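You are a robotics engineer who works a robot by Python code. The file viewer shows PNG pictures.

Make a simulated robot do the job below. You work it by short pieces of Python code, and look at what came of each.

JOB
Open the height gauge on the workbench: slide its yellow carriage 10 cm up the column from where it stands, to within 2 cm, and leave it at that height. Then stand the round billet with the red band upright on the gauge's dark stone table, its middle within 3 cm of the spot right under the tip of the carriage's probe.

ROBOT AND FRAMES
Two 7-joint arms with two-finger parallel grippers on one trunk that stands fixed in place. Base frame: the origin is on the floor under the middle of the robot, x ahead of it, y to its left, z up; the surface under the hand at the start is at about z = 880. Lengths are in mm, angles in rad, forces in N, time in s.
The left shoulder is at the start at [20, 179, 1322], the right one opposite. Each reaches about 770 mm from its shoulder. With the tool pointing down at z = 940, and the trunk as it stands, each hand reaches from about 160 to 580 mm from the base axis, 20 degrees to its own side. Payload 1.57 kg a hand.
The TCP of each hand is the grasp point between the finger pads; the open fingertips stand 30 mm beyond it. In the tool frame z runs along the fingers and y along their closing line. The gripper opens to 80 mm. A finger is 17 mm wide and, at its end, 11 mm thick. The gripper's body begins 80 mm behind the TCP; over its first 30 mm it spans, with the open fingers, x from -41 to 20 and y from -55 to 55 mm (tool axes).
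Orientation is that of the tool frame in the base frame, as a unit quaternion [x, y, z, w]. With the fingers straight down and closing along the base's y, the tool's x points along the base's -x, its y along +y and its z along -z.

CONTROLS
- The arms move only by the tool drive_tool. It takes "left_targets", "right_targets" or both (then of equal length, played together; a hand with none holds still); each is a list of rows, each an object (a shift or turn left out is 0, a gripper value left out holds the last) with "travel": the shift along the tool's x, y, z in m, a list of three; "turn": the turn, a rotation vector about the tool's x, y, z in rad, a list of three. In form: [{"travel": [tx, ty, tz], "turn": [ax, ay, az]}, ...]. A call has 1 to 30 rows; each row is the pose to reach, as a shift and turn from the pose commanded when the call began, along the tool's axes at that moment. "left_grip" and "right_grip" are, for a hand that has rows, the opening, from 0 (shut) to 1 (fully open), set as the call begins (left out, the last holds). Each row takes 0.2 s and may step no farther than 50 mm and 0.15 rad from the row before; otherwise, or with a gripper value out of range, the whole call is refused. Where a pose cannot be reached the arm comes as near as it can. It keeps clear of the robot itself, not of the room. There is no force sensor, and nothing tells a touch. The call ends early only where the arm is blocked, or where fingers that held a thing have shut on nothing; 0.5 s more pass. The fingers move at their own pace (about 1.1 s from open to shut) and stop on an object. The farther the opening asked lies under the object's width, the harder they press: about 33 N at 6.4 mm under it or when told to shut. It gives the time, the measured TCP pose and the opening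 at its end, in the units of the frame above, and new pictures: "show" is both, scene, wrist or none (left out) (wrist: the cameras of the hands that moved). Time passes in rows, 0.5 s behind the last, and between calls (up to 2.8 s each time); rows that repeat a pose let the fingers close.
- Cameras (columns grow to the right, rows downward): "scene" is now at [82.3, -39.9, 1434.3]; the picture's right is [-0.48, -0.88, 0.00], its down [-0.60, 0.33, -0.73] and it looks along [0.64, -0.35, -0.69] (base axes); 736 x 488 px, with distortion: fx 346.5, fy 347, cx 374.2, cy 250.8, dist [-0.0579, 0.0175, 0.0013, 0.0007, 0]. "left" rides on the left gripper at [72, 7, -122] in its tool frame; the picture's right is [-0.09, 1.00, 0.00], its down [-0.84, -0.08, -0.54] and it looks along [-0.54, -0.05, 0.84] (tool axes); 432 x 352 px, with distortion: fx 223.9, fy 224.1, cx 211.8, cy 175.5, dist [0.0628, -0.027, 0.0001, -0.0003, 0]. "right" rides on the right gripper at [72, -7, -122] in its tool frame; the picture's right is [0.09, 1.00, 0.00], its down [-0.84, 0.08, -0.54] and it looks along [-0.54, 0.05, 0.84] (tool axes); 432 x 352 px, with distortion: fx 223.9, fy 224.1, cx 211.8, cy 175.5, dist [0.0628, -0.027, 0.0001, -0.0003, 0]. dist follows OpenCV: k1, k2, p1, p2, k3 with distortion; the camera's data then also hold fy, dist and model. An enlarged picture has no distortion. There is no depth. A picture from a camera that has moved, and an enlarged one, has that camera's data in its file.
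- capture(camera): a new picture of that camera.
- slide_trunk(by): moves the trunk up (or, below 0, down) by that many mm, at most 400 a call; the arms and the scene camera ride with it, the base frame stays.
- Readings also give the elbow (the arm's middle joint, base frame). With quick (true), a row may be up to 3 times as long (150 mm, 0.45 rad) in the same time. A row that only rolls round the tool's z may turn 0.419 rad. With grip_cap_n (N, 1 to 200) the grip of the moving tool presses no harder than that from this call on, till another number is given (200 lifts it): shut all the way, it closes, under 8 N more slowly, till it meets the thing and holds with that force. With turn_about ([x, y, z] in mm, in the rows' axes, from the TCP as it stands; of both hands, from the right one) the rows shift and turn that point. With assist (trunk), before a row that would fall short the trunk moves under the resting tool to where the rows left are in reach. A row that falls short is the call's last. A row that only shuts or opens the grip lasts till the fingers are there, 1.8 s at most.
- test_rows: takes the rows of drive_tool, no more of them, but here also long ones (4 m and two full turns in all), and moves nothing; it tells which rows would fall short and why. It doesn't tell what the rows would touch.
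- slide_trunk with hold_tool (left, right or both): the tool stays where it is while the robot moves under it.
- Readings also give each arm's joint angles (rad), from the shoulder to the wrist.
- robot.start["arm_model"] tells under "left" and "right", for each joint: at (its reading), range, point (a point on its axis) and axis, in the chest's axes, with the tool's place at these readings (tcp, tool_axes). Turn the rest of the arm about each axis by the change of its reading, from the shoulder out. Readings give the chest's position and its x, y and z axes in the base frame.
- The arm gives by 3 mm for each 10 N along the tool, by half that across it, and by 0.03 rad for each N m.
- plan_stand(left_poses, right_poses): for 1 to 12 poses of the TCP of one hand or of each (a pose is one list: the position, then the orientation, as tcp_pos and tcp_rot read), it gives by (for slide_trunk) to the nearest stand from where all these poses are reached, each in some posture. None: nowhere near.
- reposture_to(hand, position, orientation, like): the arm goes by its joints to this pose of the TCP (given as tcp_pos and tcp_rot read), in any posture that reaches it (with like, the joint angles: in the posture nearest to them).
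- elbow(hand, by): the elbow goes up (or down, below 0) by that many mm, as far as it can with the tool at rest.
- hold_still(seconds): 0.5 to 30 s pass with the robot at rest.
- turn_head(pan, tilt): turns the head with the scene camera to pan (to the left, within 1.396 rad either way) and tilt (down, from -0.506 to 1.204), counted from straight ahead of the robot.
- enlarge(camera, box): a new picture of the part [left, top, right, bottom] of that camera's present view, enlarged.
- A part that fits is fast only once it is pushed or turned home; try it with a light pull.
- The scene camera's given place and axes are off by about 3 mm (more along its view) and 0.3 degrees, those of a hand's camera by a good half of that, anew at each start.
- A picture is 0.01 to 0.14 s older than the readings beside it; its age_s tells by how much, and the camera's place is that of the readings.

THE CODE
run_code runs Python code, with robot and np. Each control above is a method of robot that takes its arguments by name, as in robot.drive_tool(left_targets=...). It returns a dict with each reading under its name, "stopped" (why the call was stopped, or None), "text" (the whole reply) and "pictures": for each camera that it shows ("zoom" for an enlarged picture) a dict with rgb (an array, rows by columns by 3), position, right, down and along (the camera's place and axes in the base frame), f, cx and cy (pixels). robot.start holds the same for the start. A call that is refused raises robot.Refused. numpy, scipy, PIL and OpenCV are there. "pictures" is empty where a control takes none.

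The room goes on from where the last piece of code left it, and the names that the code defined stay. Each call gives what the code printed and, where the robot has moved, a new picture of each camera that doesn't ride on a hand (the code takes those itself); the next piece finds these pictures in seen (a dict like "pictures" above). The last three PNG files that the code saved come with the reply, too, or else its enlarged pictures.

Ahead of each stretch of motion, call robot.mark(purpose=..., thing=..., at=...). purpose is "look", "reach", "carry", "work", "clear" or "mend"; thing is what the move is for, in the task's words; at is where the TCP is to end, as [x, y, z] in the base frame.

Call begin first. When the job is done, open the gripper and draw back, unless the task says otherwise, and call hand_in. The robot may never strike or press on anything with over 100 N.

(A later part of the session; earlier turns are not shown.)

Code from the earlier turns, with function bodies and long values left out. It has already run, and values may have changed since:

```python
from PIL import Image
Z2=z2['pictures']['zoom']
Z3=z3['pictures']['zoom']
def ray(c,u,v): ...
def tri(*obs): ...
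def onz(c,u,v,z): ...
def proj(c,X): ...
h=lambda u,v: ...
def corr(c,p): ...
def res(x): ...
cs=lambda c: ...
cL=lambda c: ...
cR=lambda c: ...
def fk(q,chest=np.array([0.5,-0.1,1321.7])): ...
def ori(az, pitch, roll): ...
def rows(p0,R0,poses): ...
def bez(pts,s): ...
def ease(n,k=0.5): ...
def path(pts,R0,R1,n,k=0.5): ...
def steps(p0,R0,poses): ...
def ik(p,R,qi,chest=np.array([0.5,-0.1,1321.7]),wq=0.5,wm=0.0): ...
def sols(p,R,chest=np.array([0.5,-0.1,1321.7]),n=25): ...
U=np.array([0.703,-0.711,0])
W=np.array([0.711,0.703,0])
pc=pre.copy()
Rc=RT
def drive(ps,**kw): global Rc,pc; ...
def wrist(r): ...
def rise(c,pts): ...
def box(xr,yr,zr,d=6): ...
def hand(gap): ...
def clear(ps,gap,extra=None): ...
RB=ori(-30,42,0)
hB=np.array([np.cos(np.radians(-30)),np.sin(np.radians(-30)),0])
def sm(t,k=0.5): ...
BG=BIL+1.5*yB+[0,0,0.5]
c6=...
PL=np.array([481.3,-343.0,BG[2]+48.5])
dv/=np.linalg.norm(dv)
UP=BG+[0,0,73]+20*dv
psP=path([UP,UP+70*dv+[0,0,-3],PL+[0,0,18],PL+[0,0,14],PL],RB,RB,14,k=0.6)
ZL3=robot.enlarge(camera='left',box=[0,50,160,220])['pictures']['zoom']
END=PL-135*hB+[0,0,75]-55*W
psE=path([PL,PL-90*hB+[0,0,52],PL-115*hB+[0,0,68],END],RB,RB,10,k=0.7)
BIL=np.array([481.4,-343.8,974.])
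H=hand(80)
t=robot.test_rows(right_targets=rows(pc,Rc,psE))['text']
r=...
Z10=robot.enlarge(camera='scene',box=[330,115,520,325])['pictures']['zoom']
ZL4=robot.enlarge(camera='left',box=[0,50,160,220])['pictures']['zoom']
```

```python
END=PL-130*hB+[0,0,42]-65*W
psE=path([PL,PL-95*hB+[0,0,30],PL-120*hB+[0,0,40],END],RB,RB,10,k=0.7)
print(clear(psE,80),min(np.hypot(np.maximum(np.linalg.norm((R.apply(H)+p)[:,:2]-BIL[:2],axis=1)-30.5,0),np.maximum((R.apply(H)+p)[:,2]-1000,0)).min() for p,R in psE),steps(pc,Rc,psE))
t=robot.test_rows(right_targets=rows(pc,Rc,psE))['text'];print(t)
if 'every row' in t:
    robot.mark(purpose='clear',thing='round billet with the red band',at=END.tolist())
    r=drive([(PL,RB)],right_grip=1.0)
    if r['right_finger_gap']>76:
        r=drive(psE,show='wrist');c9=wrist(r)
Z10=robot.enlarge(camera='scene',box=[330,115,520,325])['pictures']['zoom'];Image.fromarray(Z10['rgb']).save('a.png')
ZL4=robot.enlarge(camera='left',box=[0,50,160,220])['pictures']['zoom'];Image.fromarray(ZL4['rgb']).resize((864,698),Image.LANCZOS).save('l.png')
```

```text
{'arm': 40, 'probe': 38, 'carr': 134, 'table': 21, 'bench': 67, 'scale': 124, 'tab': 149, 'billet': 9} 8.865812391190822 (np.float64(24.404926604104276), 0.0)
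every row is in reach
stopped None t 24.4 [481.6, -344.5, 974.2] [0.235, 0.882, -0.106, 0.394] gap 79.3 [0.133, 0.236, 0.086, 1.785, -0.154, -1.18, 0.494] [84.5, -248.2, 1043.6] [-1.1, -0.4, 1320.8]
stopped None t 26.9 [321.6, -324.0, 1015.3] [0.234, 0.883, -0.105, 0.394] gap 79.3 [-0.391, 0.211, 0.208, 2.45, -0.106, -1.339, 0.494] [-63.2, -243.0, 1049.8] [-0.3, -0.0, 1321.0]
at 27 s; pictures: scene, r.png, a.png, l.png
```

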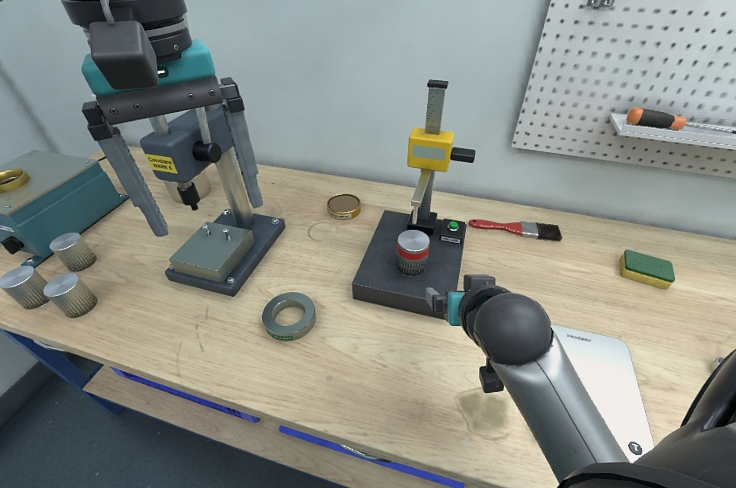

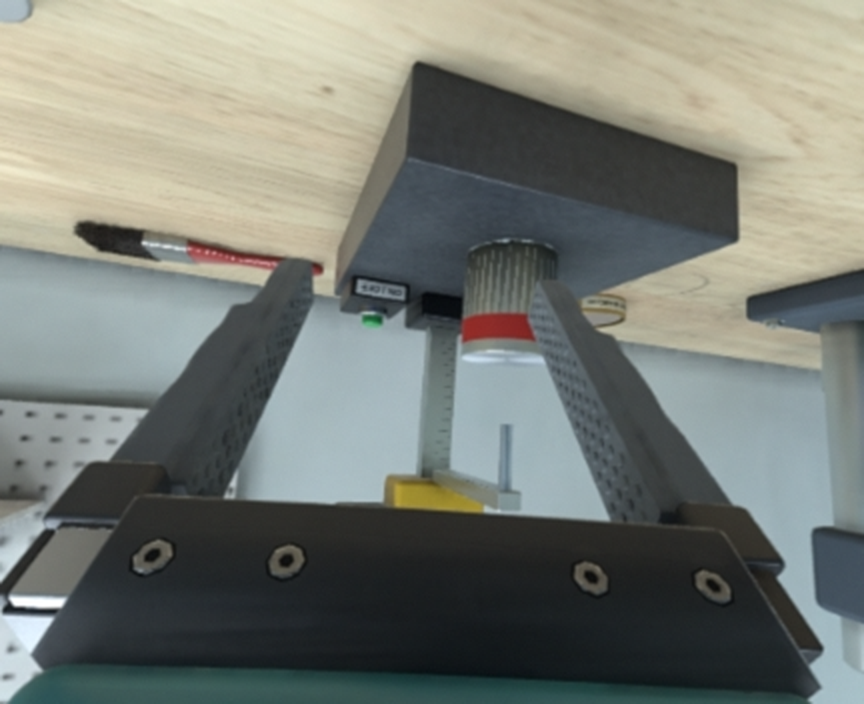

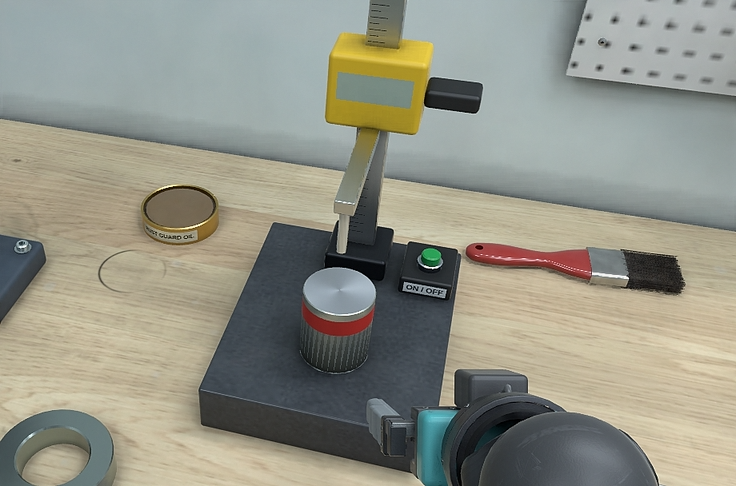

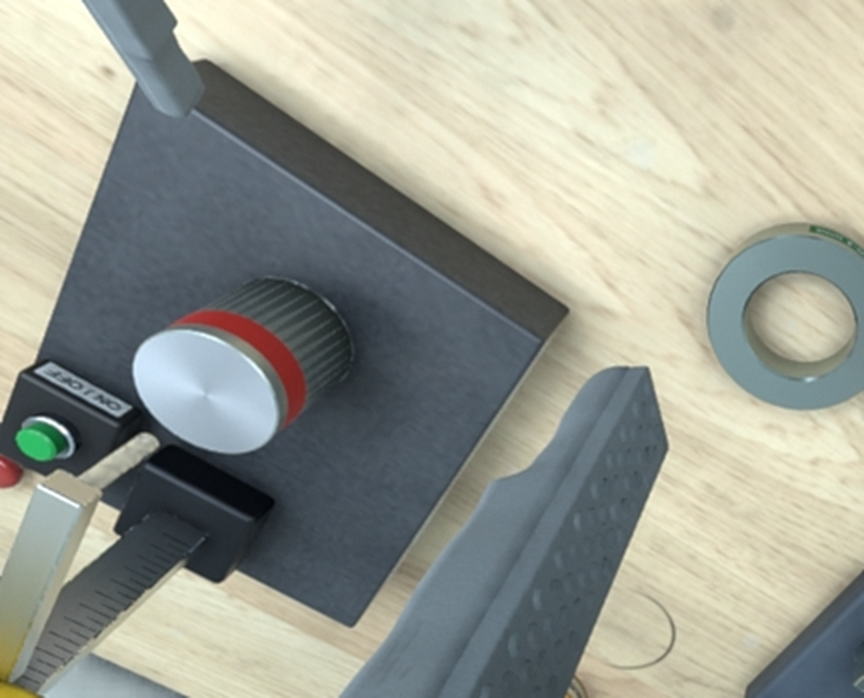

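```python
b=tri((cs(Z10),339,290),(cL(ZL4),*h(208,393)));t_=tri((cs(Z10),341,252),(cL(ZL4),*h(151,441)),(cR(c9),*h(506,425)))
print(b,t_,np.linalg.norm((b[0]-t_[0])[:2]))
print('rise',rise(Z10,{'dTL':(338,72),'dTR':(414,81),'dBR':(411,108),'dBL':(336,99)})-rise(Z3,{'dTL':(302,383),'dTR':(393,397),'dBR':(389,426),'dBL':(300,411)}))
```

```text
(array([ 479.2, -342.8, 1001.8]), [0.2, 0.2]) (array([ 481.8, -342.5, 1040.8]), [0.5, 0.6, 0.8]) 2.617250465660504
rise 100.59404992056503
at 27 s; pictures: none, as the robot has not moved
```

Request:
hand_in()

```text
Handed in.
```

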